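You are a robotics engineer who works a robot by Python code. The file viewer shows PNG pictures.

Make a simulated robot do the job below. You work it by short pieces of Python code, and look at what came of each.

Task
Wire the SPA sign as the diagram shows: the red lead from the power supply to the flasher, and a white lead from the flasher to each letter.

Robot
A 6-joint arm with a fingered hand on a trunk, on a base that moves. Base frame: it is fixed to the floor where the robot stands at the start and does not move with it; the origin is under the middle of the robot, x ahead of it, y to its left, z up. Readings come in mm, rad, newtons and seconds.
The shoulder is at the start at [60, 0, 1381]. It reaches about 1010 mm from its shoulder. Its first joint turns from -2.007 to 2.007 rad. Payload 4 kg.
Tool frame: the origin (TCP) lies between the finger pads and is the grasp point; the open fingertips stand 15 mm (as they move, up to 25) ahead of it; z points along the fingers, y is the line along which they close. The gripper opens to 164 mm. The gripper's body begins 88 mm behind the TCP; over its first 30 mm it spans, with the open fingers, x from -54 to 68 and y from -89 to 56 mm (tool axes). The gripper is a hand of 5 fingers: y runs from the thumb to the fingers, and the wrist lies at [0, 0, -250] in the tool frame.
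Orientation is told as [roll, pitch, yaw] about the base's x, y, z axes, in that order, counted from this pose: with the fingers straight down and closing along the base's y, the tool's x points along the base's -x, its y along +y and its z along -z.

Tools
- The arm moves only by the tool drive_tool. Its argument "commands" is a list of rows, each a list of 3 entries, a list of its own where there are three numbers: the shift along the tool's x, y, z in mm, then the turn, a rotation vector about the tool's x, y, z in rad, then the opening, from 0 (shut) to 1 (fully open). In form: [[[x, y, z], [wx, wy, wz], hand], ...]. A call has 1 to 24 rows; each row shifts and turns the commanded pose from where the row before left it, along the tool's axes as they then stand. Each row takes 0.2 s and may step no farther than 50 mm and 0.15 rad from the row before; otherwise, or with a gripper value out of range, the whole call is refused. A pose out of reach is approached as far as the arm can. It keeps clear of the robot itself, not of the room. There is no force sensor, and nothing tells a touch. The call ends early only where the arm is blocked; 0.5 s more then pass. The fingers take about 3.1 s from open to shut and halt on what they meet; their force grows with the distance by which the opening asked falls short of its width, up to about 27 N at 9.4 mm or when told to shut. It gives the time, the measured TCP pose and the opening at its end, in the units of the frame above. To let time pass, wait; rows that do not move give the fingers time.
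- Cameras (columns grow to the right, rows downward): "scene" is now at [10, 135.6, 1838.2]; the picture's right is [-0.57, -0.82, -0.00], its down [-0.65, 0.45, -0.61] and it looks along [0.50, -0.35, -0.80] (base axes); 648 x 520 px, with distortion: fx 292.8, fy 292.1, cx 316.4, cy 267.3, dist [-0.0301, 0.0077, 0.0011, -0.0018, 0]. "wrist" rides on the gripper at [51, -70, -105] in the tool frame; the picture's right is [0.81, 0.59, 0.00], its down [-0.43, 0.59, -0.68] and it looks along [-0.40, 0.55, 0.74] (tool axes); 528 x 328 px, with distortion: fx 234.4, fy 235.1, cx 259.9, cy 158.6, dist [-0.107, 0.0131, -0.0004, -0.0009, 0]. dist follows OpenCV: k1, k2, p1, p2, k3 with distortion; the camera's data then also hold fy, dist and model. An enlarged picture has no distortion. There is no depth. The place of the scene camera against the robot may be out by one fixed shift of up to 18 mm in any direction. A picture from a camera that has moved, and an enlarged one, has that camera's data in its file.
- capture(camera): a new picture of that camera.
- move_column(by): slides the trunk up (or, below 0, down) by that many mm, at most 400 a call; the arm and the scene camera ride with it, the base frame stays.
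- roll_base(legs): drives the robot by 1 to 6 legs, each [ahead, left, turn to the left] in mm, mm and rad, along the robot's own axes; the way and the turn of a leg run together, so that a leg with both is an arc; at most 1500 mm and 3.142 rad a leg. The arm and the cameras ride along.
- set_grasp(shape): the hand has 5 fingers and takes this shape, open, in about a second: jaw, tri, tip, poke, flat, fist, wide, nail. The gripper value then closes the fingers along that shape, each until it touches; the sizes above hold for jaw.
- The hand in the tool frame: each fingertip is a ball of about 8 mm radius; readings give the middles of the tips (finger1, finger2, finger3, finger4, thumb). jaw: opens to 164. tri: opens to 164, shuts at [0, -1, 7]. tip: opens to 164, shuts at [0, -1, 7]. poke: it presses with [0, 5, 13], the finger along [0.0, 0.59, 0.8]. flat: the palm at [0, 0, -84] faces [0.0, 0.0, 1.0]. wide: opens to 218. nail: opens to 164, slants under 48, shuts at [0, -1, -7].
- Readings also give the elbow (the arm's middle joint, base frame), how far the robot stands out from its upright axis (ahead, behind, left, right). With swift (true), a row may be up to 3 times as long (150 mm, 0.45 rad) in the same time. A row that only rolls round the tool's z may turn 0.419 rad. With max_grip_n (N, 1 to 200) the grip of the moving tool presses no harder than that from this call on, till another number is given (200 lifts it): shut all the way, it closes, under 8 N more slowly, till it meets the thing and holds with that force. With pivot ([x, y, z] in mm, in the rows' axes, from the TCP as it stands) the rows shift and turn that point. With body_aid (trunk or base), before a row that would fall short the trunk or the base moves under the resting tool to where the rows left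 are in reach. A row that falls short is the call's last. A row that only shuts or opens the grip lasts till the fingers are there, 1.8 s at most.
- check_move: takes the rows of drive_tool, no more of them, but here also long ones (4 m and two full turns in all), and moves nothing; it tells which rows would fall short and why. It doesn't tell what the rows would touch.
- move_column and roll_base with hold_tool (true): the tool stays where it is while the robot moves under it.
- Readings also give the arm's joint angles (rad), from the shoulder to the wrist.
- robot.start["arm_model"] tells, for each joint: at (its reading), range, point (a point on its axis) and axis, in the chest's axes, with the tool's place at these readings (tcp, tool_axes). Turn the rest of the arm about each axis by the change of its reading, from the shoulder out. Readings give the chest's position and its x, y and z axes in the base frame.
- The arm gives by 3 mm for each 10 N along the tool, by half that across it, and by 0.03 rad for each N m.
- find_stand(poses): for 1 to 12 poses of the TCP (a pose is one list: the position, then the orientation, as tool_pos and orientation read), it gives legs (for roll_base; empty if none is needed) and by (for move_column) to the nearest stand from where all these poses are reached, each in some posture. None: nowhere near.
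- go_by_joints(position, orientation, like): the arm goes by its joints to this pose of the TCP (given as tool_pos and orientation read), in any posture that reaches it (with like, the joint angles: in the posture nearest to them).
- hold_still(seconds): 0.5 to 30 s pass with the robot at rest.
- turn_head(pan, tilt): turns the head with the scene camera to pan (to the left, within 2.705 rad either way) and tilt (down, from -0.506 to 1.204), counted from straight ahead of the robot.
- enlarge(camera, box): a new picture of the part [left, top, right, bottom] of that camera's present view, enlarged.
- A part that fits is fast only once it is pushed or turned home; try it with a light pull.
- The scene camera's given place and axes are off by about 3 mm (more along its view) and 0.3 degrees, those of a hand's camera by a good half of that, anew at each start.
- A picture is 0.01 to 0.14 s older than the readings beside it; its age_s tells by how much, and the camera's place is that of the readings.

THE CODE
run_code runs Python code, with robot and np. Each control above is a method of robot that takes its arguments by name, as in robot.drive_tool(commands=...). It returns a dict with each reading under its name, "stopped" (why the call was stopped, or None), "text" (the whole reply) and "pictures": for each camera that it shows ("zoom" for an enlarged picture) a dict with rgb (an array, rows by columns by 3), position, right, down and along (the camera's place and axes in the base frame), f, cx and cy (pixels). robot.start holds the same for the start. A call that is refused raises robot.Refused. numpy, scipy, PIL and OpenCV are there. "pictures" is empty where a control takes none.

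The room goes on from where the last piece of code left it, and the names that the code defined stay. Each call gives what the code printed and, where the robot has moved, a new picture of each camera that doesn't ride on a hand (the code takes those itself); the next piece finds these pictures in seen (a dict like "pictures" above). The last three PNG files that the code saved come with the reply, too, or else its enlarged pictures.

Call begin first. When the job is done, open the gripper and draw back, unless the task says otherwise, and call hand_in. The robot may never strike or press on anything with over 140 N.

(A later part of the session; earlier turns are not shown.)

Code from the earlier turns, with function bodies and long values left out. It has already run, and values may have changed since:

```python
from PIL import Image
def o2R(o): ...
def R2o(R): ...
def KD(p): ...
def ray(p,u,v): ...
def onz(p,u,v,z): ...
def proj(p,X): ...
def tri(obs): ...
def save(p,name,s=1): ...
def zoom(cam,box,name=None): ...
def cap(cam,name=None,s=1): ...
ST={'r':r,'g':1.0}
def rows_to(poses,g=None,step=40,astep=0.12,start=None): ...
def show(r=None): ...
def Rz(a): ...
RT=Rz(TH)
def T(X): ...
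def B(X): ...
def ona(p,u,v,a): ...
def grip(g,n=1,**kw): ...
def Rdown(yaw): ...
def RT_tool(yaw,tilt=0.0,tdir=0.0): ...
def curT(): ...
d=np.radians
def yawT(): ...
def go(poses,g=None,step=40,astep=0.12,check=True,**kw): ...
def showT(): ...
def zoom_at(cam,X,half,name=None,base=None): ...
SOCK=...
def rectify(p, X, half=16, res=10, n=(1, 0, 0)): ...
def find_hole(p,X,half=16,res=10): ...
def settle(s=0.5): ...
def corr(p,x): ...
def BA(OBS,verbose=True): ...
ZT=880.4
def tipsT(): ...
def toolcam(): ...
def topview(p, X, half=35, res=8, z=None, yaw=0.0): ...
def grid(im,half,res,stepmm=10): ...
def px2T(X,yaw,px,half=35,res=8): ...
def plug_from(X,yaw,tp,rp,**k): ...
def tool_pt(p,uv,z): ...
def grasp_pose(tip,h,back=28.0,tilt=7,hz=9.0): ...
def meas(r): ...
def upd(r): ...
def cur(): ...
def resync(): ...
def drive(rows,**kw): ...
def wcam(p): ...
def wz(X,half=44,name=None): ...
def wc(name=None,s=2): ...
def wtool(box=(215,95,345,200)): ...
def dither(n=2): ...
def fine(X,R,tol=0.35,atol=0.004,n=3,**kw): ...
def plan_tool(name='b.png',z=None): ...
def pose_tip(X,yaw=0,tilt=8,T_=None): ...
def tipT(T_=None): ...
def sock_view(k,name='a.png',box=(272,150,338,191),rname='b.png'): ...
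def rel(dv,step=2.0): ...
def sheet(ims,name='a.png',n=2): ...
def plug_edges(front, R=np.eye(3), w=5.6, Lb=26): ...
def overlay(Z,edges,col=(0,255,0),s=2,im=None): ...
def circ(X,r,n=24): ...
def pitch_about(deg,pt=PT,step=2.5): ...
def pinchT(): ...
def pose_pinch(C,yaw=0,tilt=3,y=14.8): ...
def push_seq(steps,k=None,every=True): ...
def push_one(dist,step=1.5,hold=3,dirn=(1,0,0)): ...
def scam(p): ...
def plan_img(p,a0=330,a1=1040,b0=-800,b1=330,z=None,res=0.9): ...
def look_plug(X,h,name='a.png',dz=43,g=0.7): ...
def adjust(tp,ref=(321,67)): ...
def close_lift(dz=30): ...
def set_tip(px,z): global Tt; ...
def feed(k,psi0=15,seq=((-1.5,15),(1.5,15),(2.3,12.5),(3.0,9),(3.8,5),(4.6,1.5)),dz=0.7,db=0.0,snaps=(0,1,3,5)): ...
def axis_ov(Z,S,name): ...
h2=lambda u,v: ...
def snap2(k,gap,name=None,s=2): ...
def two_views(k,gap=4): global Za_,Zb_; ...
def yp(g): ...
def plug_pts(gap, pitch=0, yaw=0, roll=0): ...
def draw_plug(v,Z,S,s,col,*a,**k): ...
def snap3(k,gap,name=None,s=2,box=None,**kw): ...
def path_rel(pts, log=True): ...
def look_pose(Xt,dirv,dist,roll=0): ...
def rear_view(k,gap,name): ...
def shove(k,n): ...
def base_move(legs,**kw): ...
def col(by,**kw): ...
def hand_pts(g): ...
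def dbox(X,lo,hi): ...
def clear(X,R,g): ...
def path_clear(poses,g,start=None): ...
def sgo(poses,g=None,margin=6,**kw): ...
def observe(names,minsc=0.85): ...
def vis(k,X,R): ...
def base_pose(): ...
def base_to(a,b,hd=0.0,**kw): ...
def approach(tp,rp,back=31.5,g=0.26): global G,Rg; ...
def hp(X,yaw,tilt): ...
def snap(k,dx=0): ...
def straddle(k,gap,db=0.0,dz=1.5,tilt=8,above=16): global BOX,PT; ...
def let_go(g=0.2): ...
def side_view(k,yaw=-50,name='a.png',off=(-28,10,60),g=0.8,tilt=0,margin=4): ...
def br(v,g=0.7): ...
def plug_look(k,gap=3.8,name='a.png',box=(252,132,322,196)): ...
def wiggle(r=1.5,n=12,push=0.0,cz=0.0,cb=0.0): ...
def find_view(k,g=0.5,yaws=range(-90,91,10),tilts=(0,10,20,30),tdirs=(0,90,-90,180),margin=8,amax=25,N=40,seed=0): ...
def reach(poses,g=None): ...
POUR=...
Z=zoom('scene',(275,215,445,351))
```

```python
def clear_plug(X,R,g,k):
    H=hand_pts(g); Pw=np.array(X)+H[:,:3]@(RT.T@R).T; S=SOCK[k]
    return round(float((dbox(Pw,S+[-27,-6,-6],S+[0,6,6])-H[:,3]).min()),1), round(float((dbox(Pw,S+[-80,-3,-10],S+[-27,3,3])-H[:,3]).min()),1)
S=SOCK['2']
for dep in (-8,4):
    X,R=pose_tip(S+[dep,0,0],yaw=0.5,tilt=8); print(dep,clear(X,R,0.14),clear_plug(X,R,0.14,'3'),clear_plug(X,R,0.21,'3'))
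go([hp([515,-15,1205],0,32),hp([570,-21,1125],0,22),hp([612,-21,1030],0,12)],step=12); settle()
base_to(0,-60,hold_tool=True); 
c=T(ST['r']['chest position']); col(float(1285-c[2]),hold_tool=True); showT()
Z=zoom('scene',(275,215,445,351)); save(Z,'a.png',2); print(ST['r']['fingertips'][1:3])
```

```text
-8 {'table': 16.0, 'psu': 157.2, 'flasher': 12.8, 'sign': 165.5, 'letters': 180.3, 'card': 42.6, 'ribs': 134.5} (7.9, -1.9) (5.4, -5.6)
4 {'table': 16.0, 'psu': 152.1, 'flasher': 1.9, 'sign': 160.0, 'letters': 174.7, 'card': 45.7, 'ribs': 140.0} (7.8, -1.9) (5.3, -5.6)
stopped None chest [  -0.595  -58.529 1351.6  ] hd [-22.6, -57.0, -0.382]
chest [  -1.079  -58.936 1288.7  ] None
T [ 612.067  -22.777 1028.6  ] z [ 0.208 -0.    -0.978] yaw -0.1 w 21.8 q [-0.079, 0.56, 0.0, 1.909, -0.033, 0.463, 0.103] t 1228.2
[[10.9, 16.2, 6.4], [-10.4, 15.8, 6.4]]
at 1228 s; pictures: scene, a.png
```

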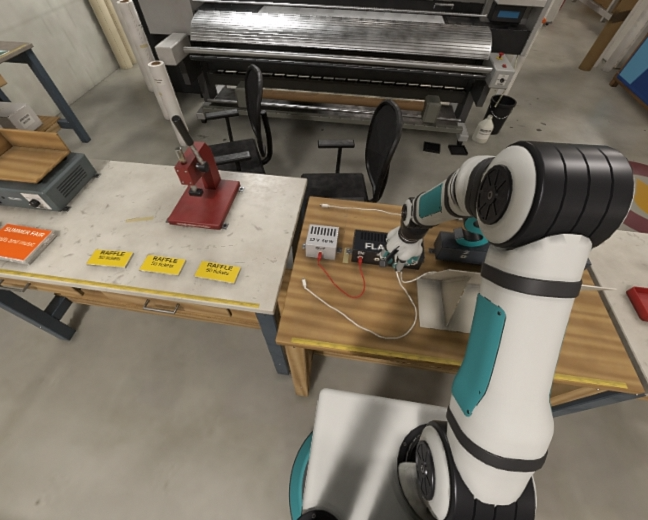

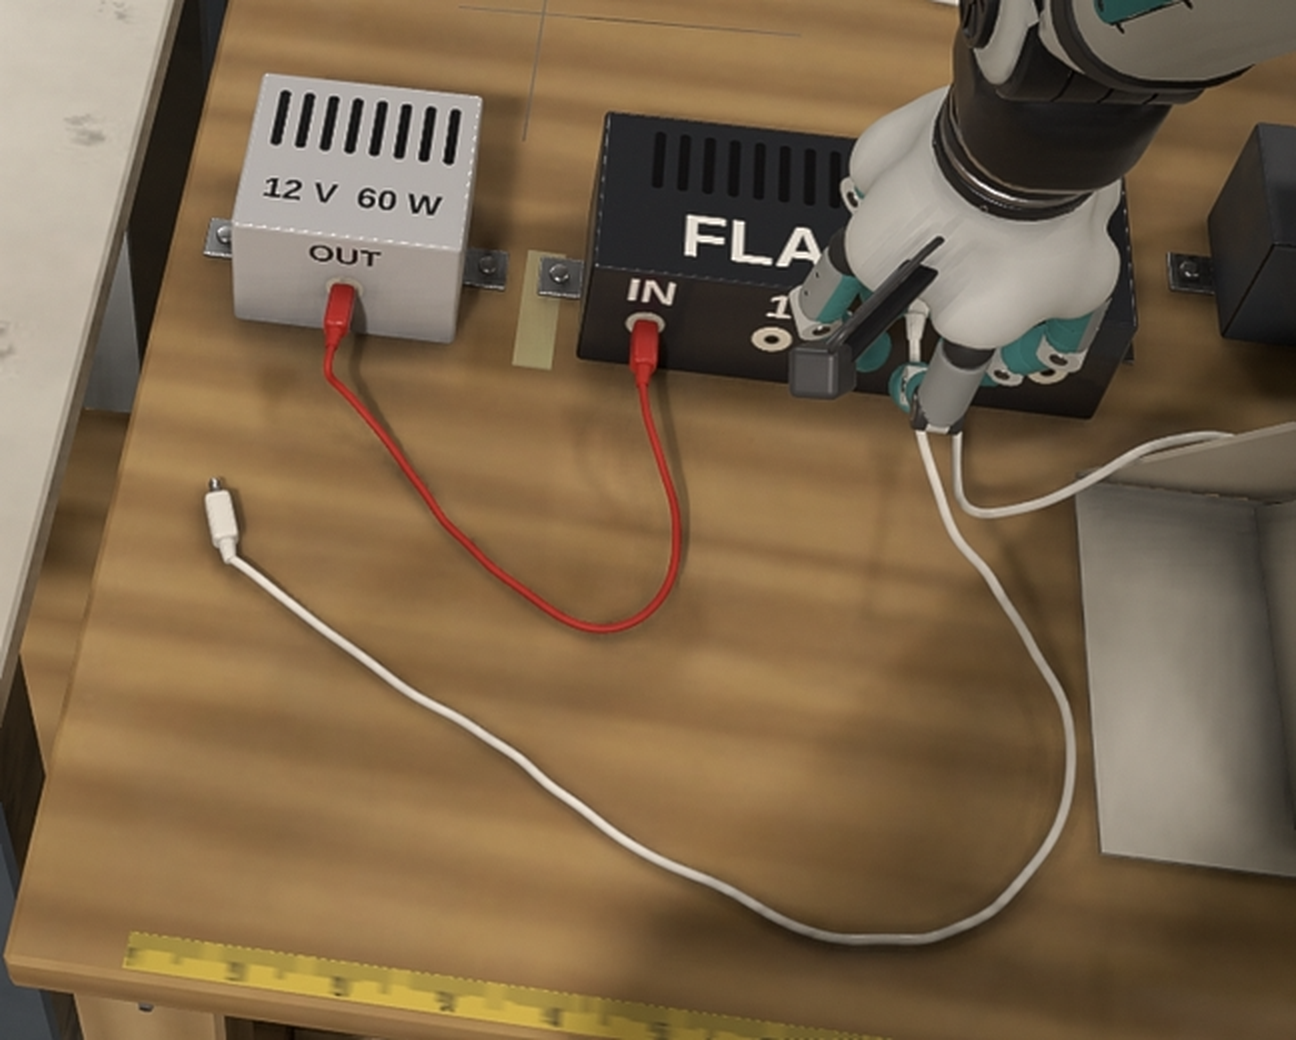

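```python
S=SOCK['2']
X,R=pose_tip(S+[-9,0,0],yaw=0.5,tilt=8)
go([(X+[-2,0,40],R)],step=12); settle(); dither(2); fine(X+[-2,0,40],R)
go([(X,R)],step=8); settle(); fine(X,R); showT()
Z,Y=sock_view('2',box=(268,152,348,202))
```

```text
T [630.329 -21.274 914.374] z [ 0.139 -0.    -0.99 ] yaw 0.5 w 22.4 q [-0.079, 0.866, 0.0, 1.726, -0.031, 0.41, 0.093] t 1239.1
hole [687.9 -21.1 915.7] 0.67 tip [678.853 -21.334 914.668] inn [-0.138 -0.414 -0.333]
at 1239 s; pictures: scene, a.png, b.png
```

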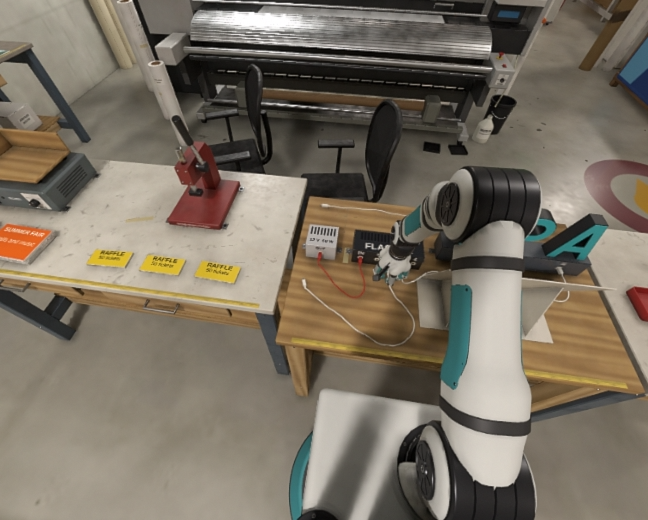

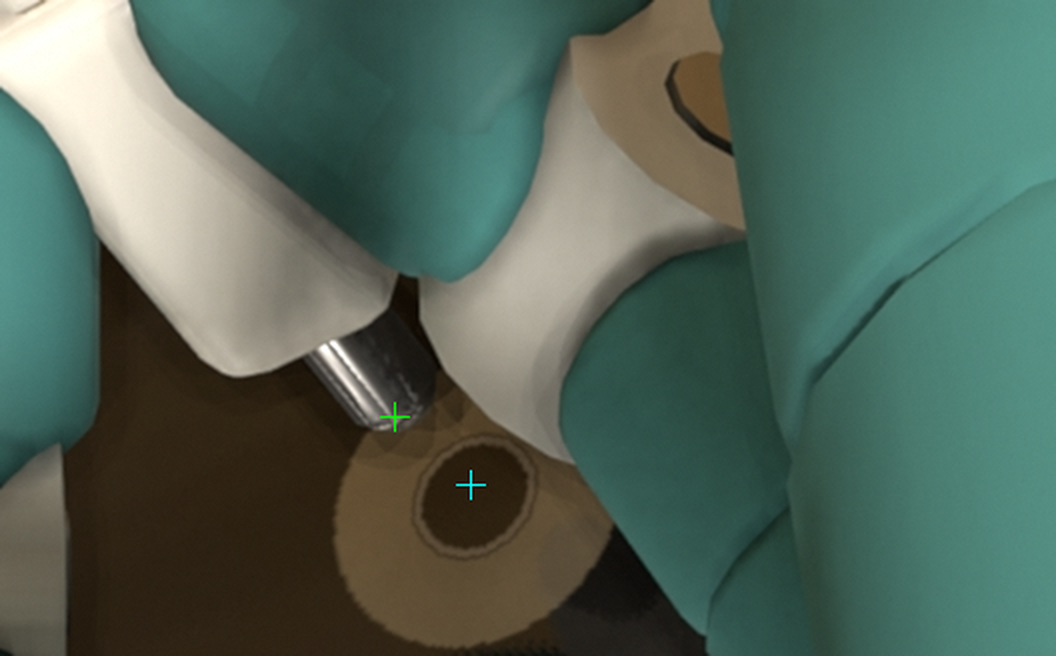

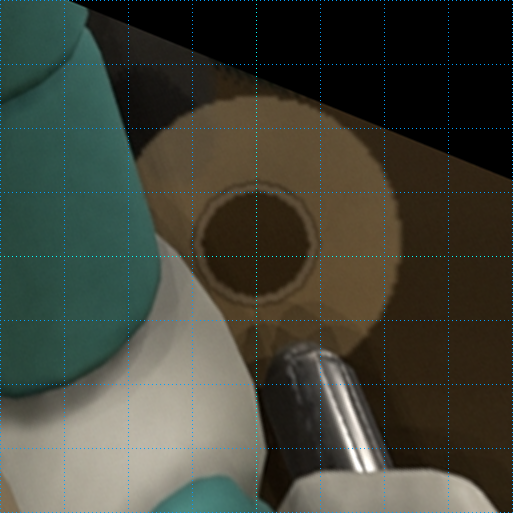

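```python
Tt=np.array([0.0,48.2,6.5]); SOCK['2']=np.array([687.9,-21.1,915.1])
BOX=(250,130,344,188)
ims=feed('2',dz=0.8); sheet(ims)
print('tip',tipT()-SOCK['2'],'pinch',pinchT()-SOCK['2'])
plug_look('2',gap=5,name='b.png')
```

```text
pinch-sock [-33.735  -0.262  -4.618] inn [-0.209  0.334 -0.665] [[12.4, 15.3, 7.1], [-11.3, 16.1, 7.3]]
pinch-sock [-30.632  -0.5    -3.468] inn [-0.037 -0.44   1.805] [[10.9, 15.8, 5.9], [-11.3, 16.1, 7.3]]
pinch-sock [-29.697  -0.211  -0.836] inn [-0.422  0.285  0.057] [[10.9, 14.4, 5.6], [-11.9, 14.9, 7.7]]
pinch-sock [-27.982  -0.513   3.597] inn [-0.484 -0.489  0.473] [[11.4, 15.2, 6.4], [-10.2, 16.2, 6.3]]
tip [ 4.149 -0.216  8.5  ] pinch [-27.982  -0.513   3.597]
relief end [279.427  92.589] pinch [-27.982  -0.513   3.597] meas-est [-0.406 -0.411  0.397] [[11.4, 15.2, 6.4], [-10.2, 16.2, 6.3]]
at 1247 s; pictures: scene, a.png, b.png
```

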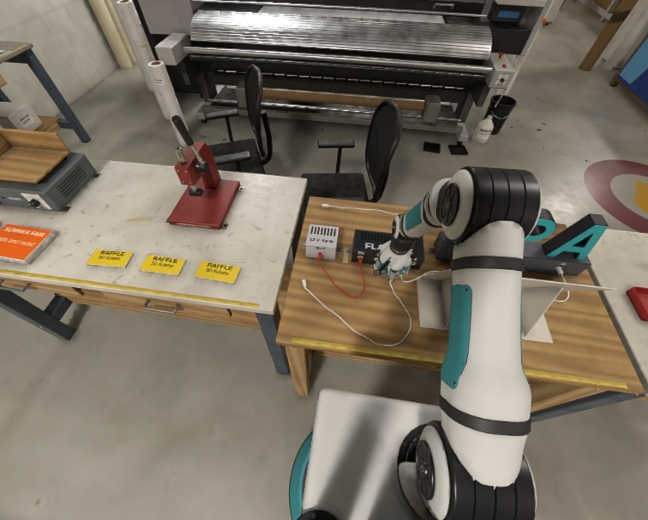

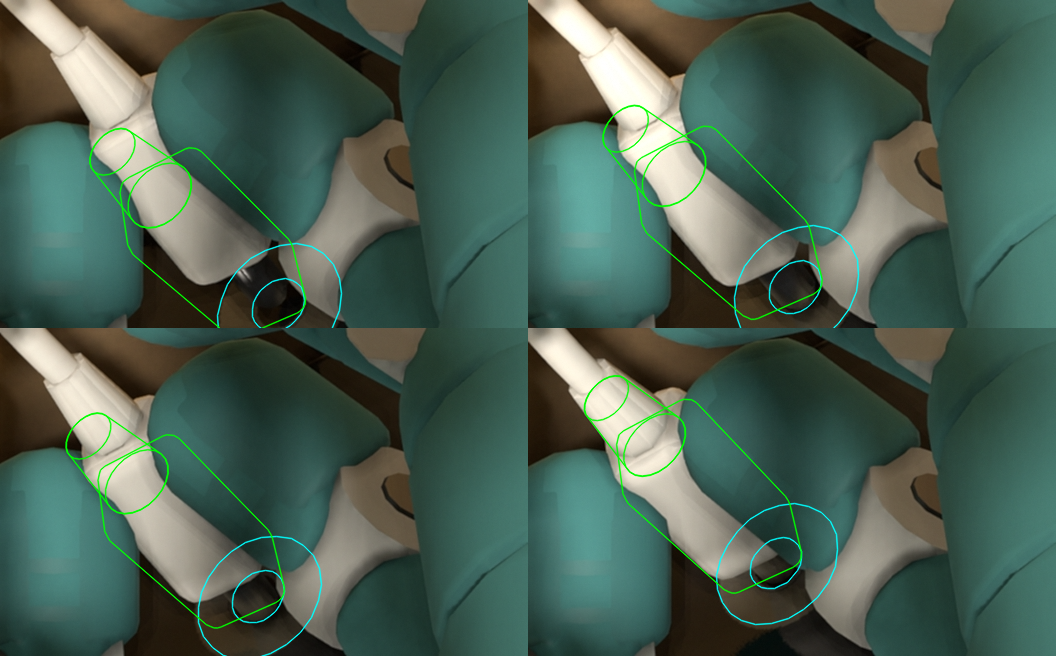

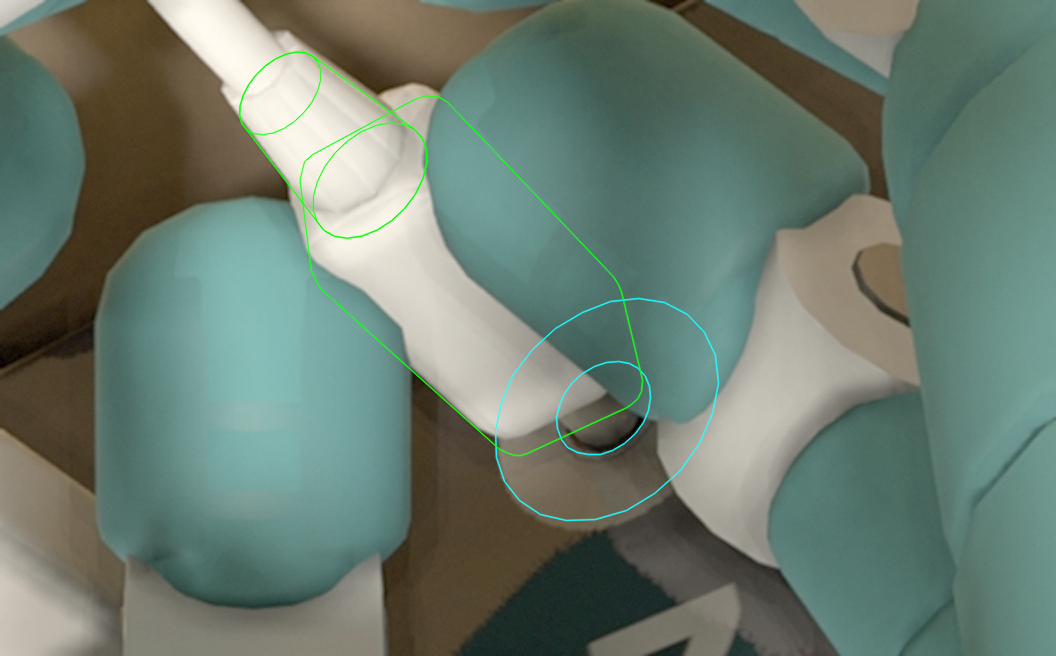

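```python
BOX=(244,128,348,193)
pitch_about(7); ims=[snap3('2',5.0,s=1)]
for i in range(3):
    rel([2,0,0]); ims.append(snap3('2',3.8,s=1))
sheet(ims)
plug_look('2',gap=3.8,name='b.png')
```

```text
pinch-sock [-28.     -0.36    3.841] inn [-0.038  0.303  0.421] [[11.0, 15.3, 5.7], [-10.2, 16.2, 6.3]]
pinch-sock [-25.973  -0.331   3.694] inn [ 0.053  0.078 -0.387] [[11.7, 14.6, 6.1], [-11.0, 14.7, 7.1]]
pinch-sock [-24.585   0.2     3.653] inn [-1.413  1.198 -0.092] [[11.4, 14.6, 6.8], [-11.0, 14.7, 7.1]]
pinch-sock [-22.859  -0.117   3.529] inn [-0.613 -0.768 -0.323] [[10.6, 15.2, 6.1], [-12.5, 15.2, 6.3]]
relief end [235.671  82.602] pinch [-22.859  -0.117   3.529] meas-est [-0.513 -0.643 -0.27 ] [[10.6, 15.2, 6.1], [-12.5, 15.2, 6.3]]
at 1253 s; pictures: scene, a.png, b.png
```

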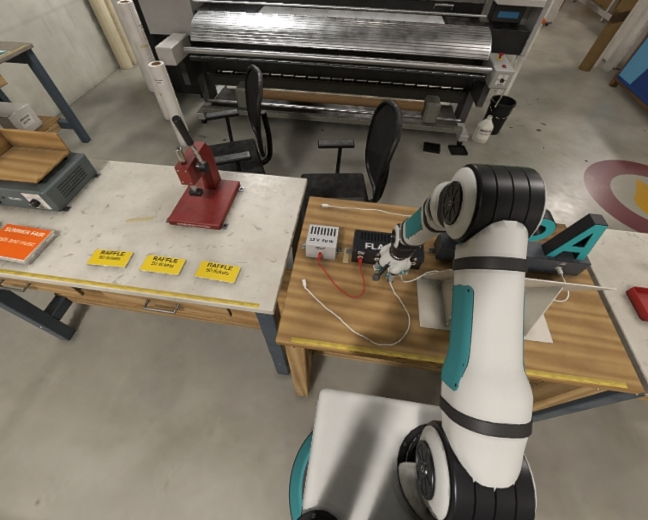

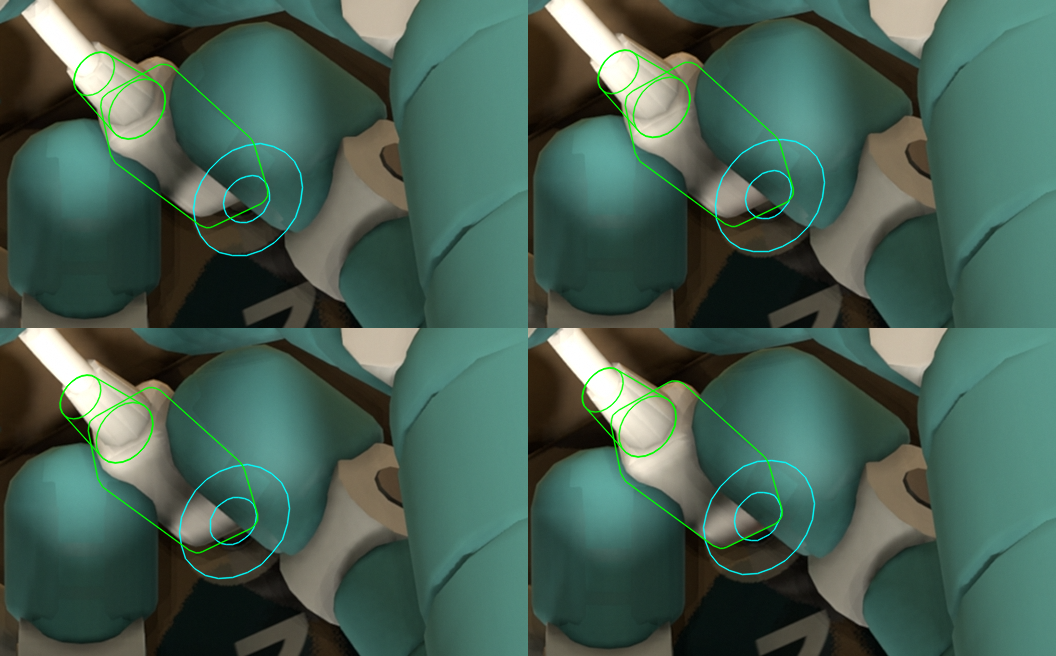

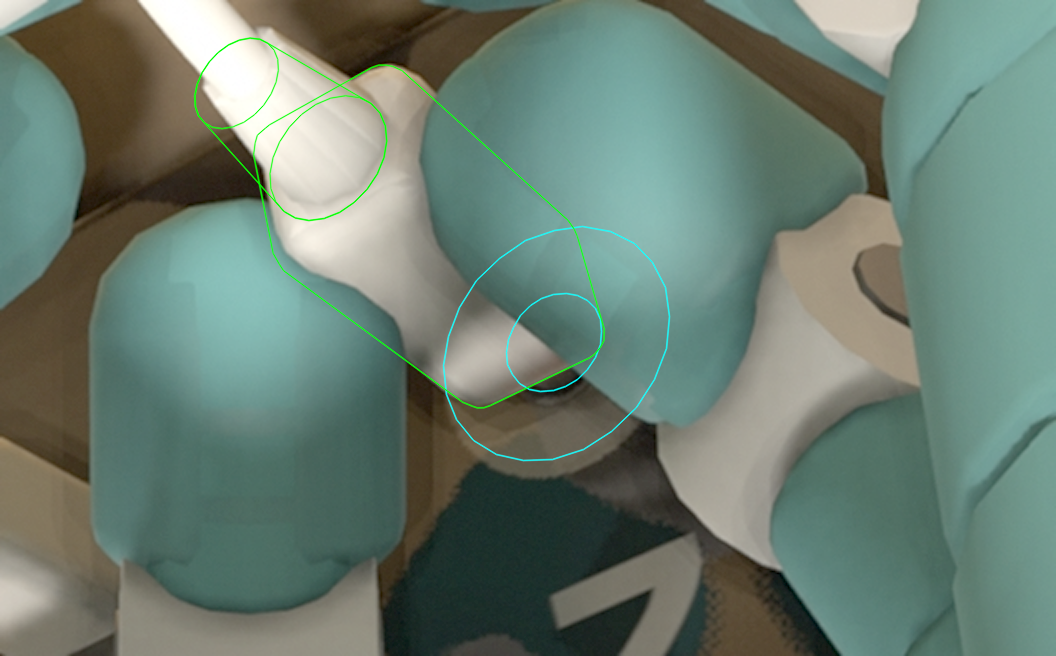

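```python
wiggle(1.2,push=1.5,cz=1.8,cb=-0.3)
plug_look('2',gap=3.8,name='b.png')
```

```text
cmd [ 1.5 -0.3  1.8] lag [ 0.121  0.776 -0.63 ] [[10.6, 15.4, 6.7], [-11.8, 16.4, 7.5]] None
relief end [230.678  32.343] pinch [-21.483  -1.193   5.935] meas-est [-0.    -0.003  0.002] [[10.6, 15.4, 6.7], [-11.8, 16.4, 7.5]]
at 1257 s; pictures: scene, b.png
```

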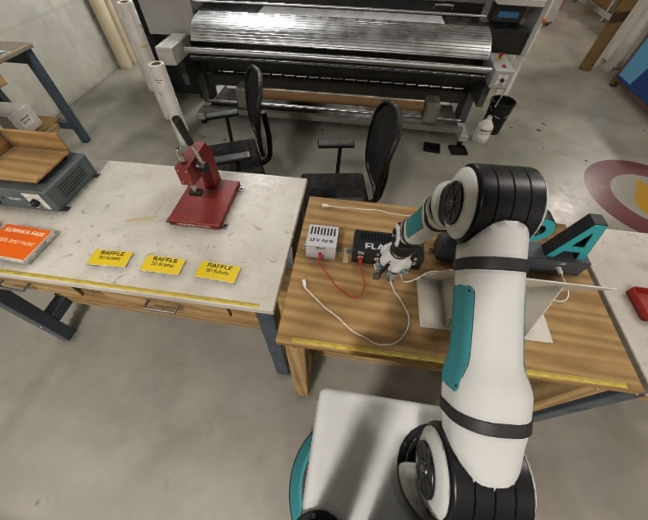

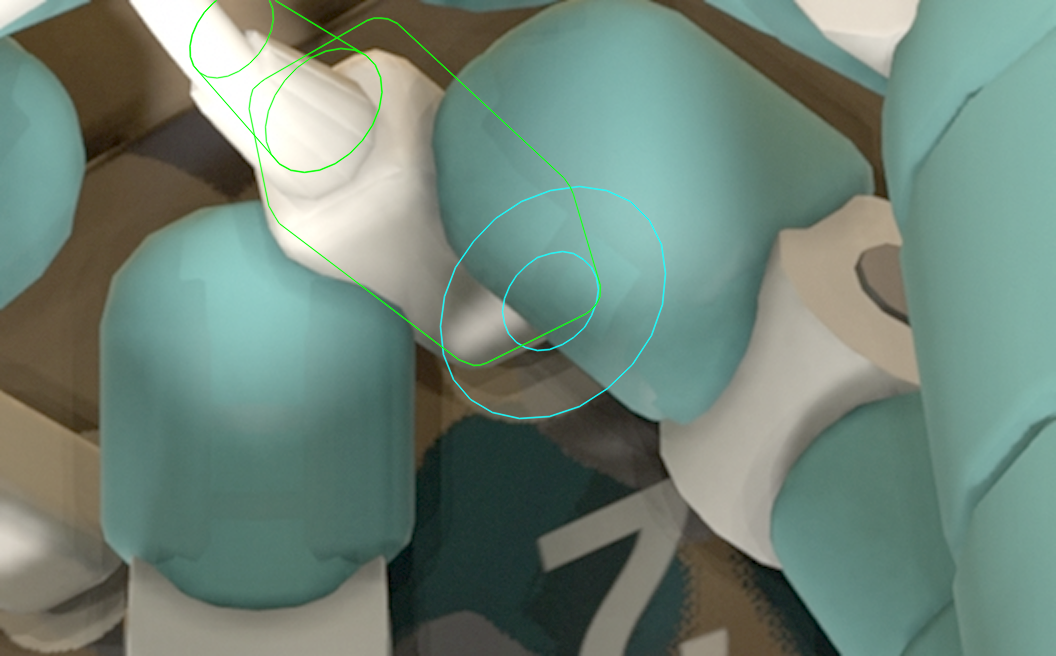

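```python
path_rel([[0.3,0,-0.5],[0.5,0,-1.1],[0.5,0,-1.1]]); settle(); plug_look('2',gap=3.8,name='b.png')
path_rel([[-1,0,0],[-1.5,0,0]]); grip(0.2,3); settle(); resync()
ims=straddle('2',3.8,tilt=4,above=0,dz=1.2)
sheet([br(i) for i in ims]); plug_look('2',name='c.png')
```

```text
cmd [ 0.5  0.  -1.1] lag [-0.912 -0.234  0.198] [[12.3, 16.1, 7.6], [-11.8, 16.4, 7.5]] None
relief end [222.356  41.126] pinch [-20.48   -1.061   4.695] meas-est [ 0.503  0.135 -0.149] [[11.8, 16.0, 5.9], [-11.0, 16.1, 5.7]]
cmd [-1.5  0.   0. ] lag [-0.357 -1.85   0.849] [[12.0, 15.7, 6.6], [-10.6, 16.3, 6.4]] None
pinch-sock [-37.875  -0.505   0.514] inn [ 0.864 -0.961 -1.249] [[14.0, 19.7, 7.8], [-14.6, 19.3, 5.1]]
pinch-sock [-37.681  -0.566   0.29 ] inn [ 0.54  -0.098 -0.665] [[9.9, 14.1, 7.2], [-11.0, 14.1, 7.2]]
pinch-sock [-36.962   0.11    0.385] inn [-1.336  0.684  0.847] [[9.3, 10.8, 5.7], [-10.4, 11.5, 5.9]]
relief end [338.143 188.875] pinch [-36.962   0.11    0.385] meas-est [-1.155  0.591  0.732] [[9.3, 10.8, 5.7], [-10.4, 11.5, 5.9]]
at 1273 s; pictures: scene, b.png, a.png, c.png
```

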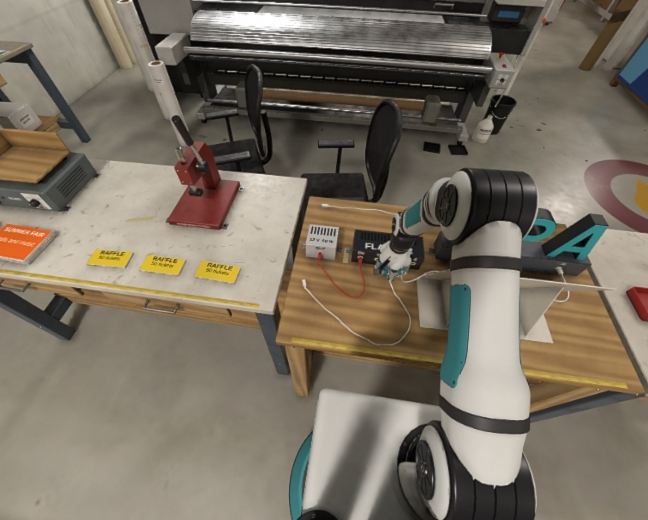

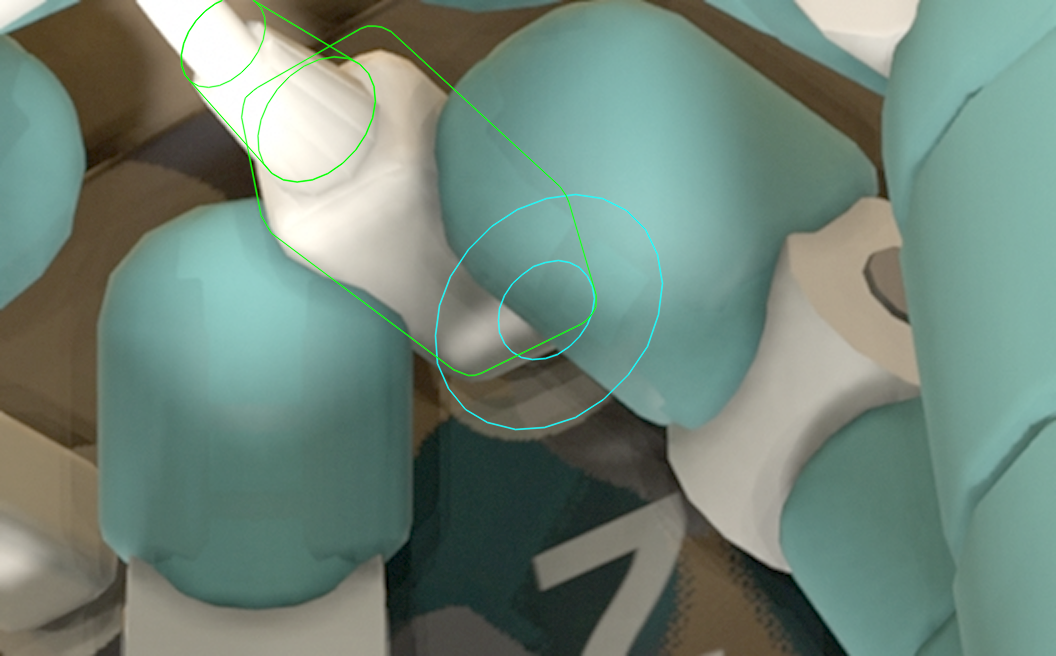

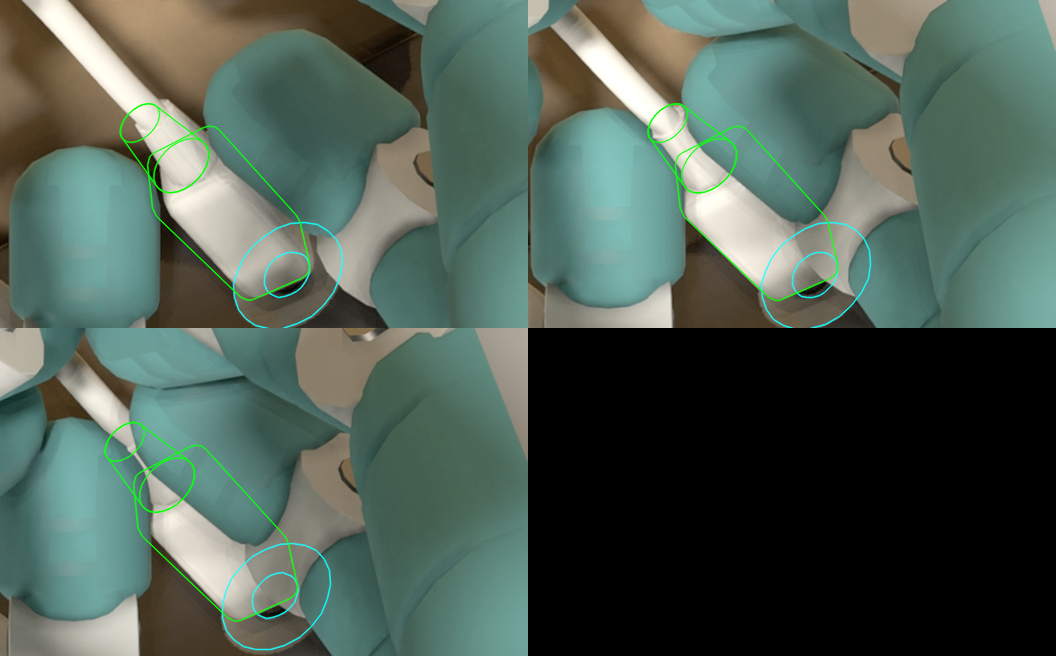

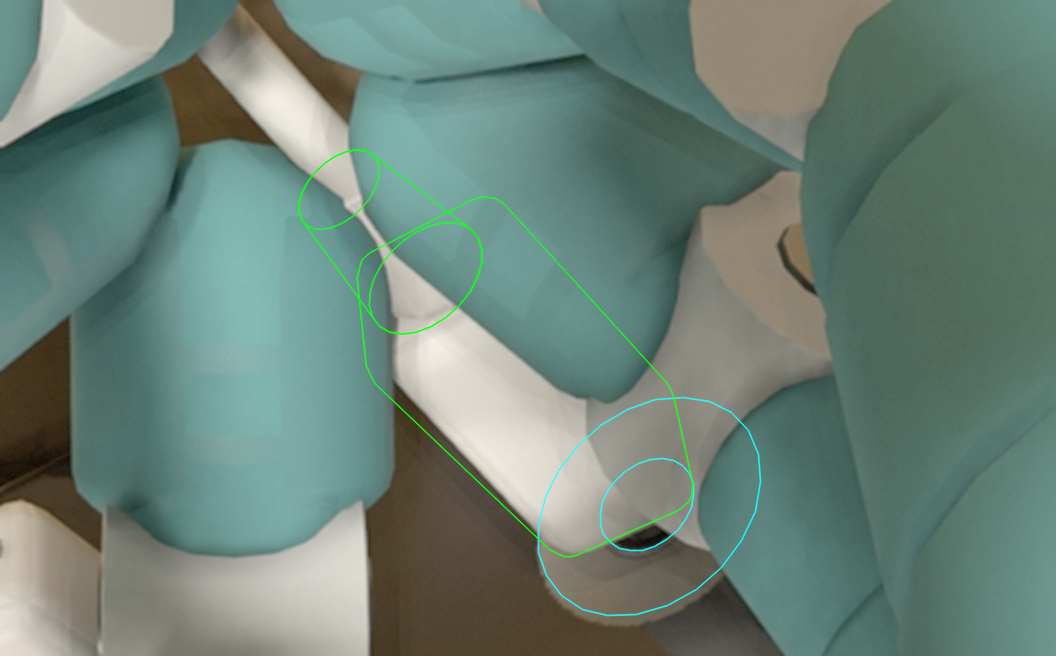

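```python
path_rel([[0.3,-0.4,0.7],[0.6,-0.8,1.4],[1,-1.2,2.1],[1,-1.2,2.1]]); settle(); plug_look('2',name='b.png')
path_rel([[i,0,0] for i in range(1,7)]+[[6,0,0]]*2); resync(); plug_look('2',gap=0,name='c.png')
```

```text
cmd [ 1.  -1.2  2.1] lag [ 0.191 -0.633 -1.232] [[9.3, 10.8, 5.7], [-9.2, 10.9, 6.5]] None
relief end [342.246 147.216] pinch [-36.023  -1.017   2.631] meas-est [-0.446  0.542  1.086] [[9.9, 12.9, 6.7], [-8.8, 13.6, 5.9]]
cmd [6. 0. 0.] lag [ 3.492 -0.959 -0.386] [[8.6, 10.7, 5.3], [-10.1, 11.7, 6.0]] None
relief end [340.93  162.546] pinch [-33.529  -0.054   2.96 ] meas-est [-0.012  0.003  0.001] [[8.6, 10.7, 5.3], [-10.1, 11.7, 6.0]]
at 1277 s; pictures: scene, b.png, c.png
```

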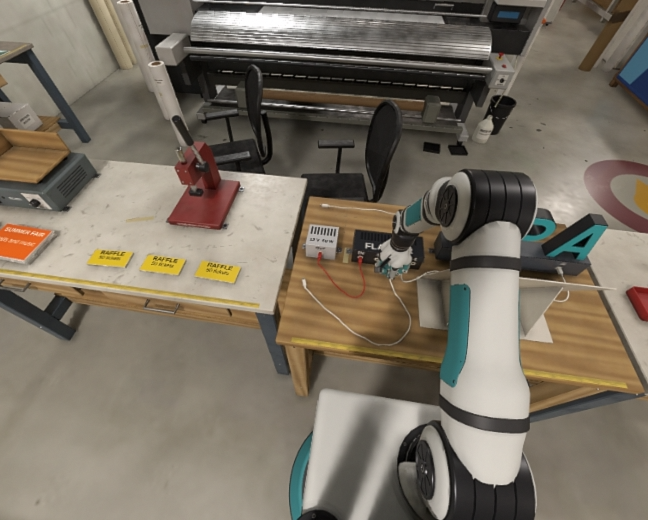

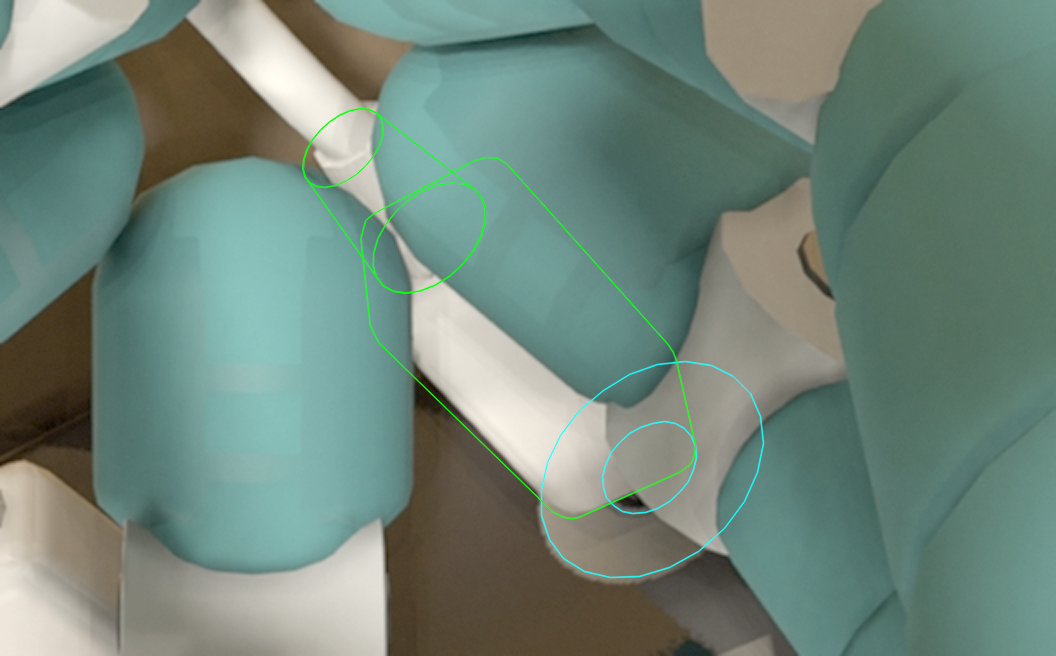

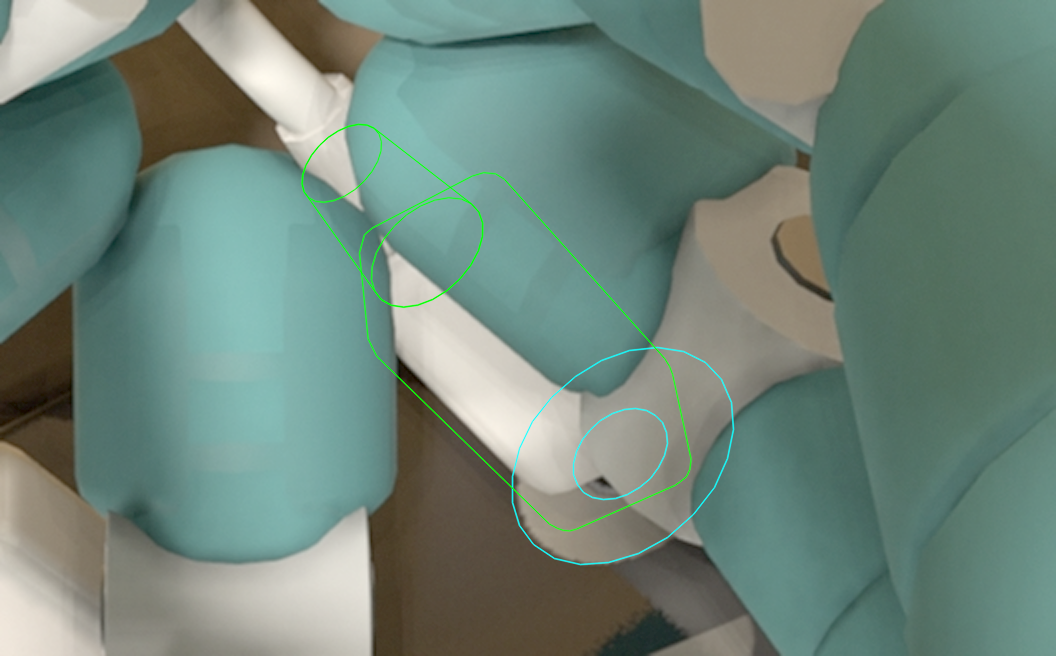

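```python
wiggle(1.5,push=0.5,cz=1.6,cb=-0.2); plug_look('2',gap=0)
```

```text
cmd [ 0.5 -0.2  1.6] lag [-1.357  1.53  -0.001] [[9.0, 12.3, 6.8], [-10.1, 12.7, 6.2]] None
relief end [345.194 114.783] pinch [-31.652  -1.786   4.613] meas-est [ 0.005 -0.005  0.   ] [[9.0, 12.3, 6.8], [-10.1, 12.7, 6.2]]
at 1281 s; pictures: scene, a.png
```

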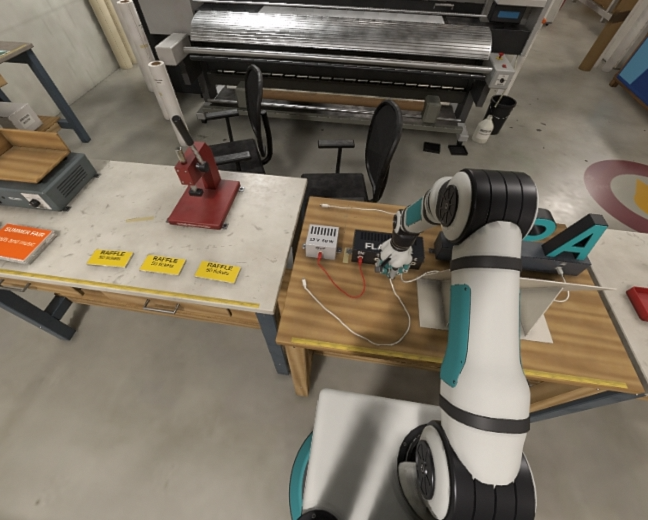

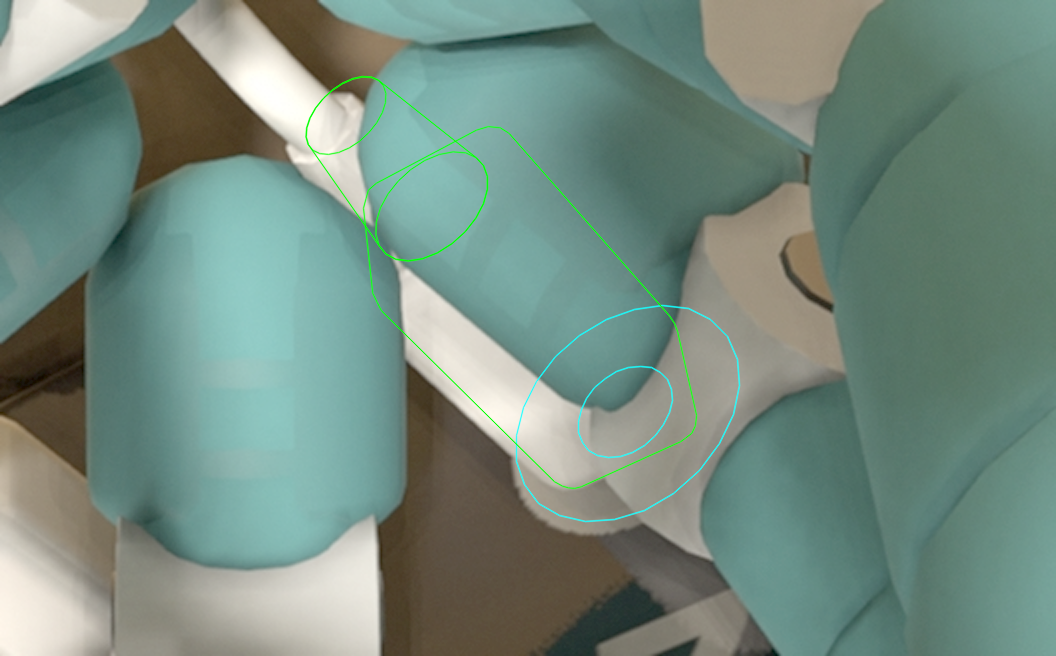

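```python
wiggle(0.8,push=1.5,cz=0,cb=0.3); plug_look('2',gap=0,name='b.png')
path_rel([[-1,0,0],[-2.5,0,0]],log=False)
path_rel([[-2,0,0],[-4,0,0]],log=False); grip(0.2,3); settle(); resync(); rel([-1,0,8],step=4); rel([0,0,45],step=8)
Z=side_view('2',off=(-15,20,75),g=0.5); showT()
```

```text
cmd [1.5 0.3 0. ] lag [ 1.069  0.567 -0.2  ] [[9.0, 12.3, 6.8], [-9.2, 12.8, 5.6]] None
relief end [344.839 106.99 ] pinch [-31.229  -2.051   4.787] meas-est [-0.004 -0.002  0.001] [[9.0, 12.3, 6.8], [-9.2, 12.8, 5.6]]
T [672.041  -0.897 990.537] z [-0.    -0.001 -1.   ] yaw -49.8 w 82.0 q [-0.101, 0.862, 0.0, 1.456, 0.0, 0.82, 0.963] t 1294.7
at 1295 s; pictures: scene, b.png, a.png
```

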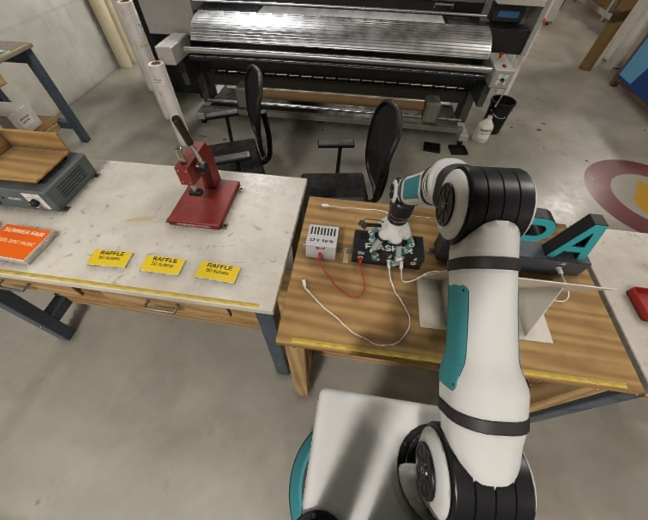

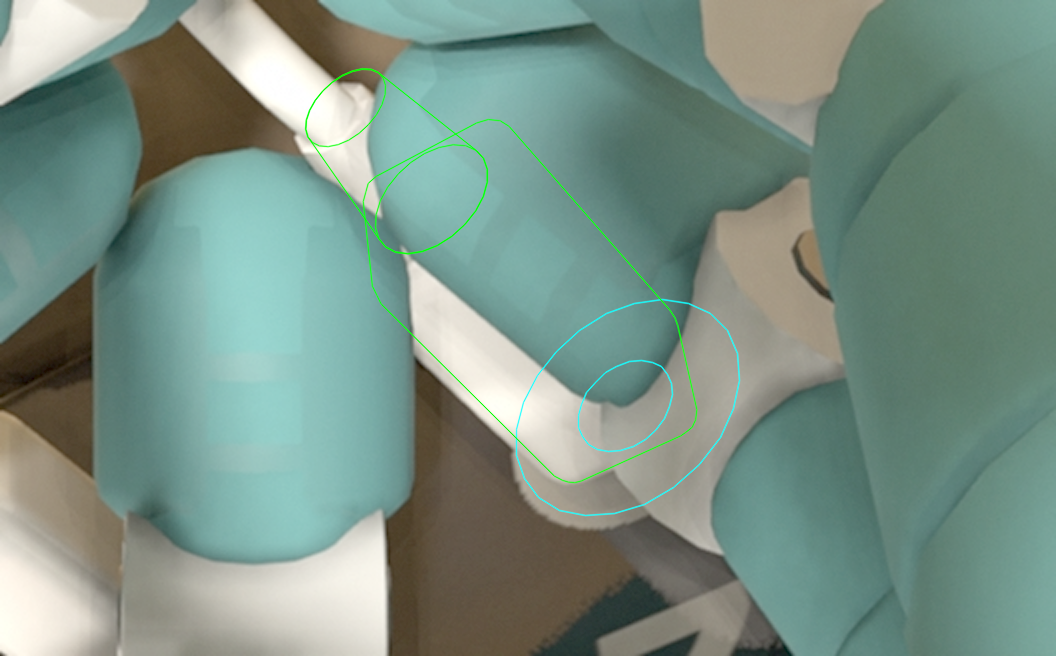

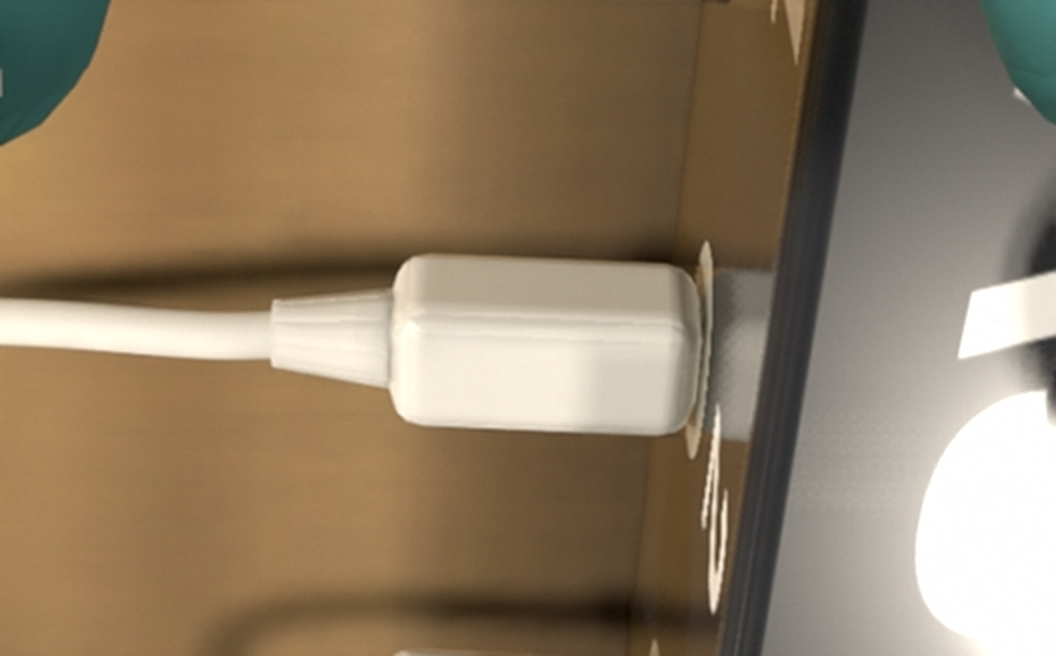

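```python
sgo([([660,20,1040],RT_tool(d(0)))],g=0.5)
Z=scam(zoom('scene',(270,230,380,318)))
Image.fromarray(plan_img(Z,440,700,60,330,z=ZT+6,res=3)).save('a.png')
```

```text
at 1297 s; pictures: scene, a.png
```

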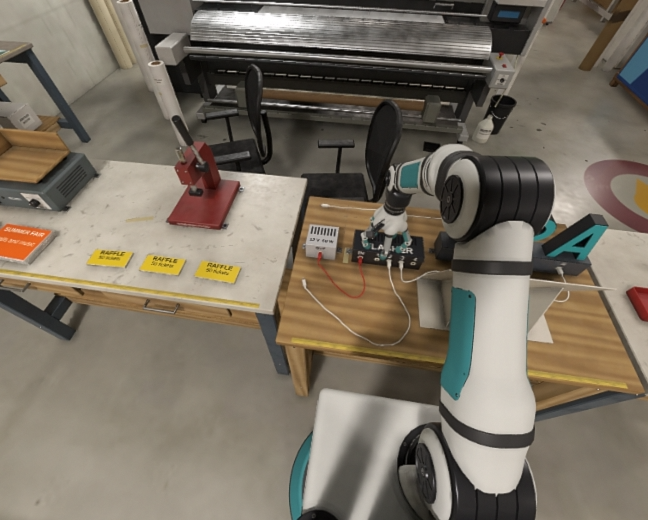

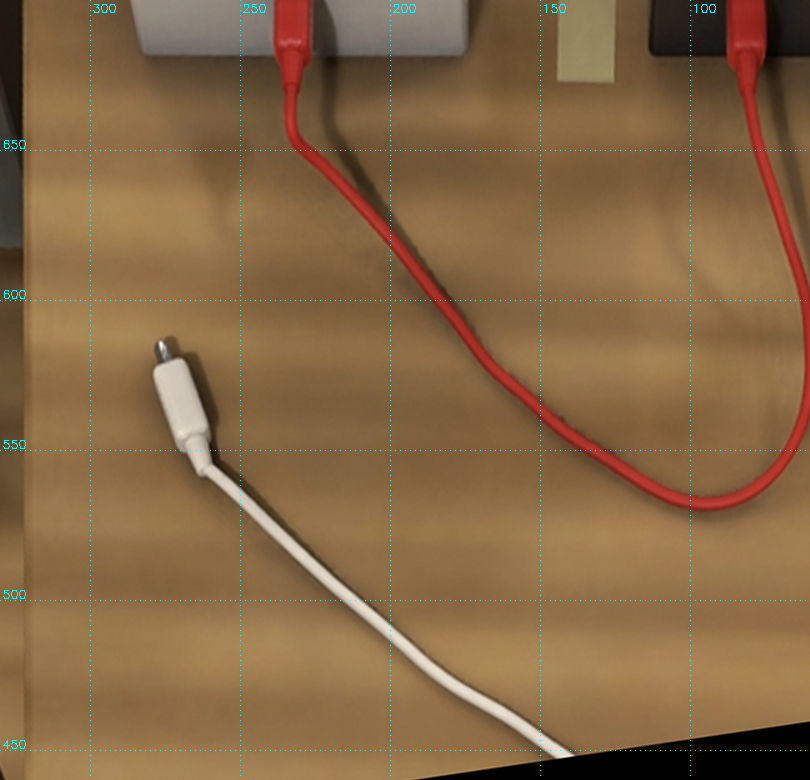

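```python
sgo([([570,255,1030],RT_tool(d(19)))],g=0.5)
LX,LH,Z=look_plug([565,269],d(19),g=0.55); showT()
```

```text
T [559.444 265.844 927.548] z [-0.006  0.004 -1.   ] yaw 19.0 w 89.7 q [-0.578, 0.942, 0.0, 1.503, 0.01, 0.696, 0.232] t 1302.9
at 1303 s; pictures: scene, a.png
```

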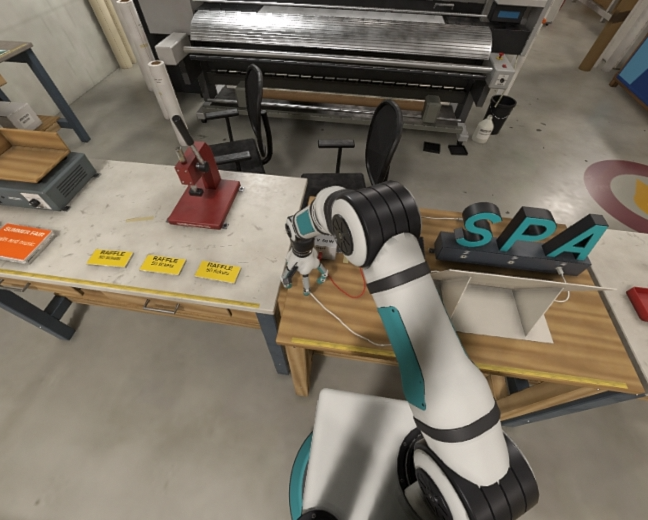

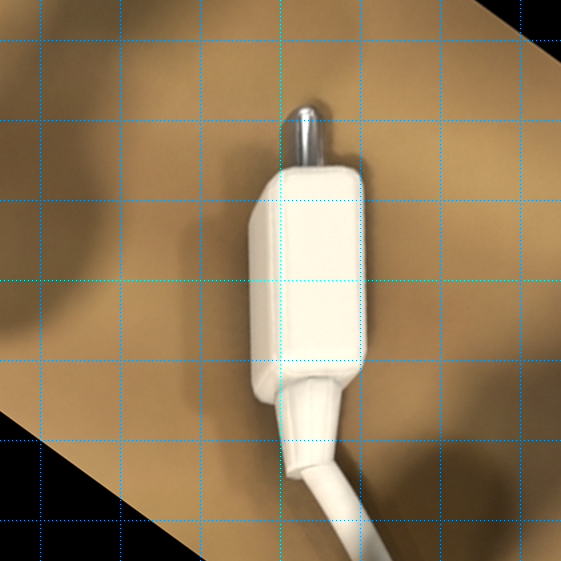

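```python
Z=approach((305,106),(310,470))
```

```text
tip [586.582 273.126 886.4  ] heading 19.8 len 45.5
{'table': -0.0, 'psu': 74.2, 'flasher': 146.3, 'sign': 441.6, 'letters': 460.5, 'card': 321.8, 'ribs': 395.7}
T [539.781 256.298 898.682] z [-0.113 -0.04  -0.993] yaw 19.8 w 42.4 q [-0.571, 1.016, 0.0, 1.452, 0.042, 0.785, 0.187] t 1314.0
[539.72  256.267 898.7  ] [ 0.236 -0.022 -0.1  ]
at 1314 s; pictures: scene, a.png
```

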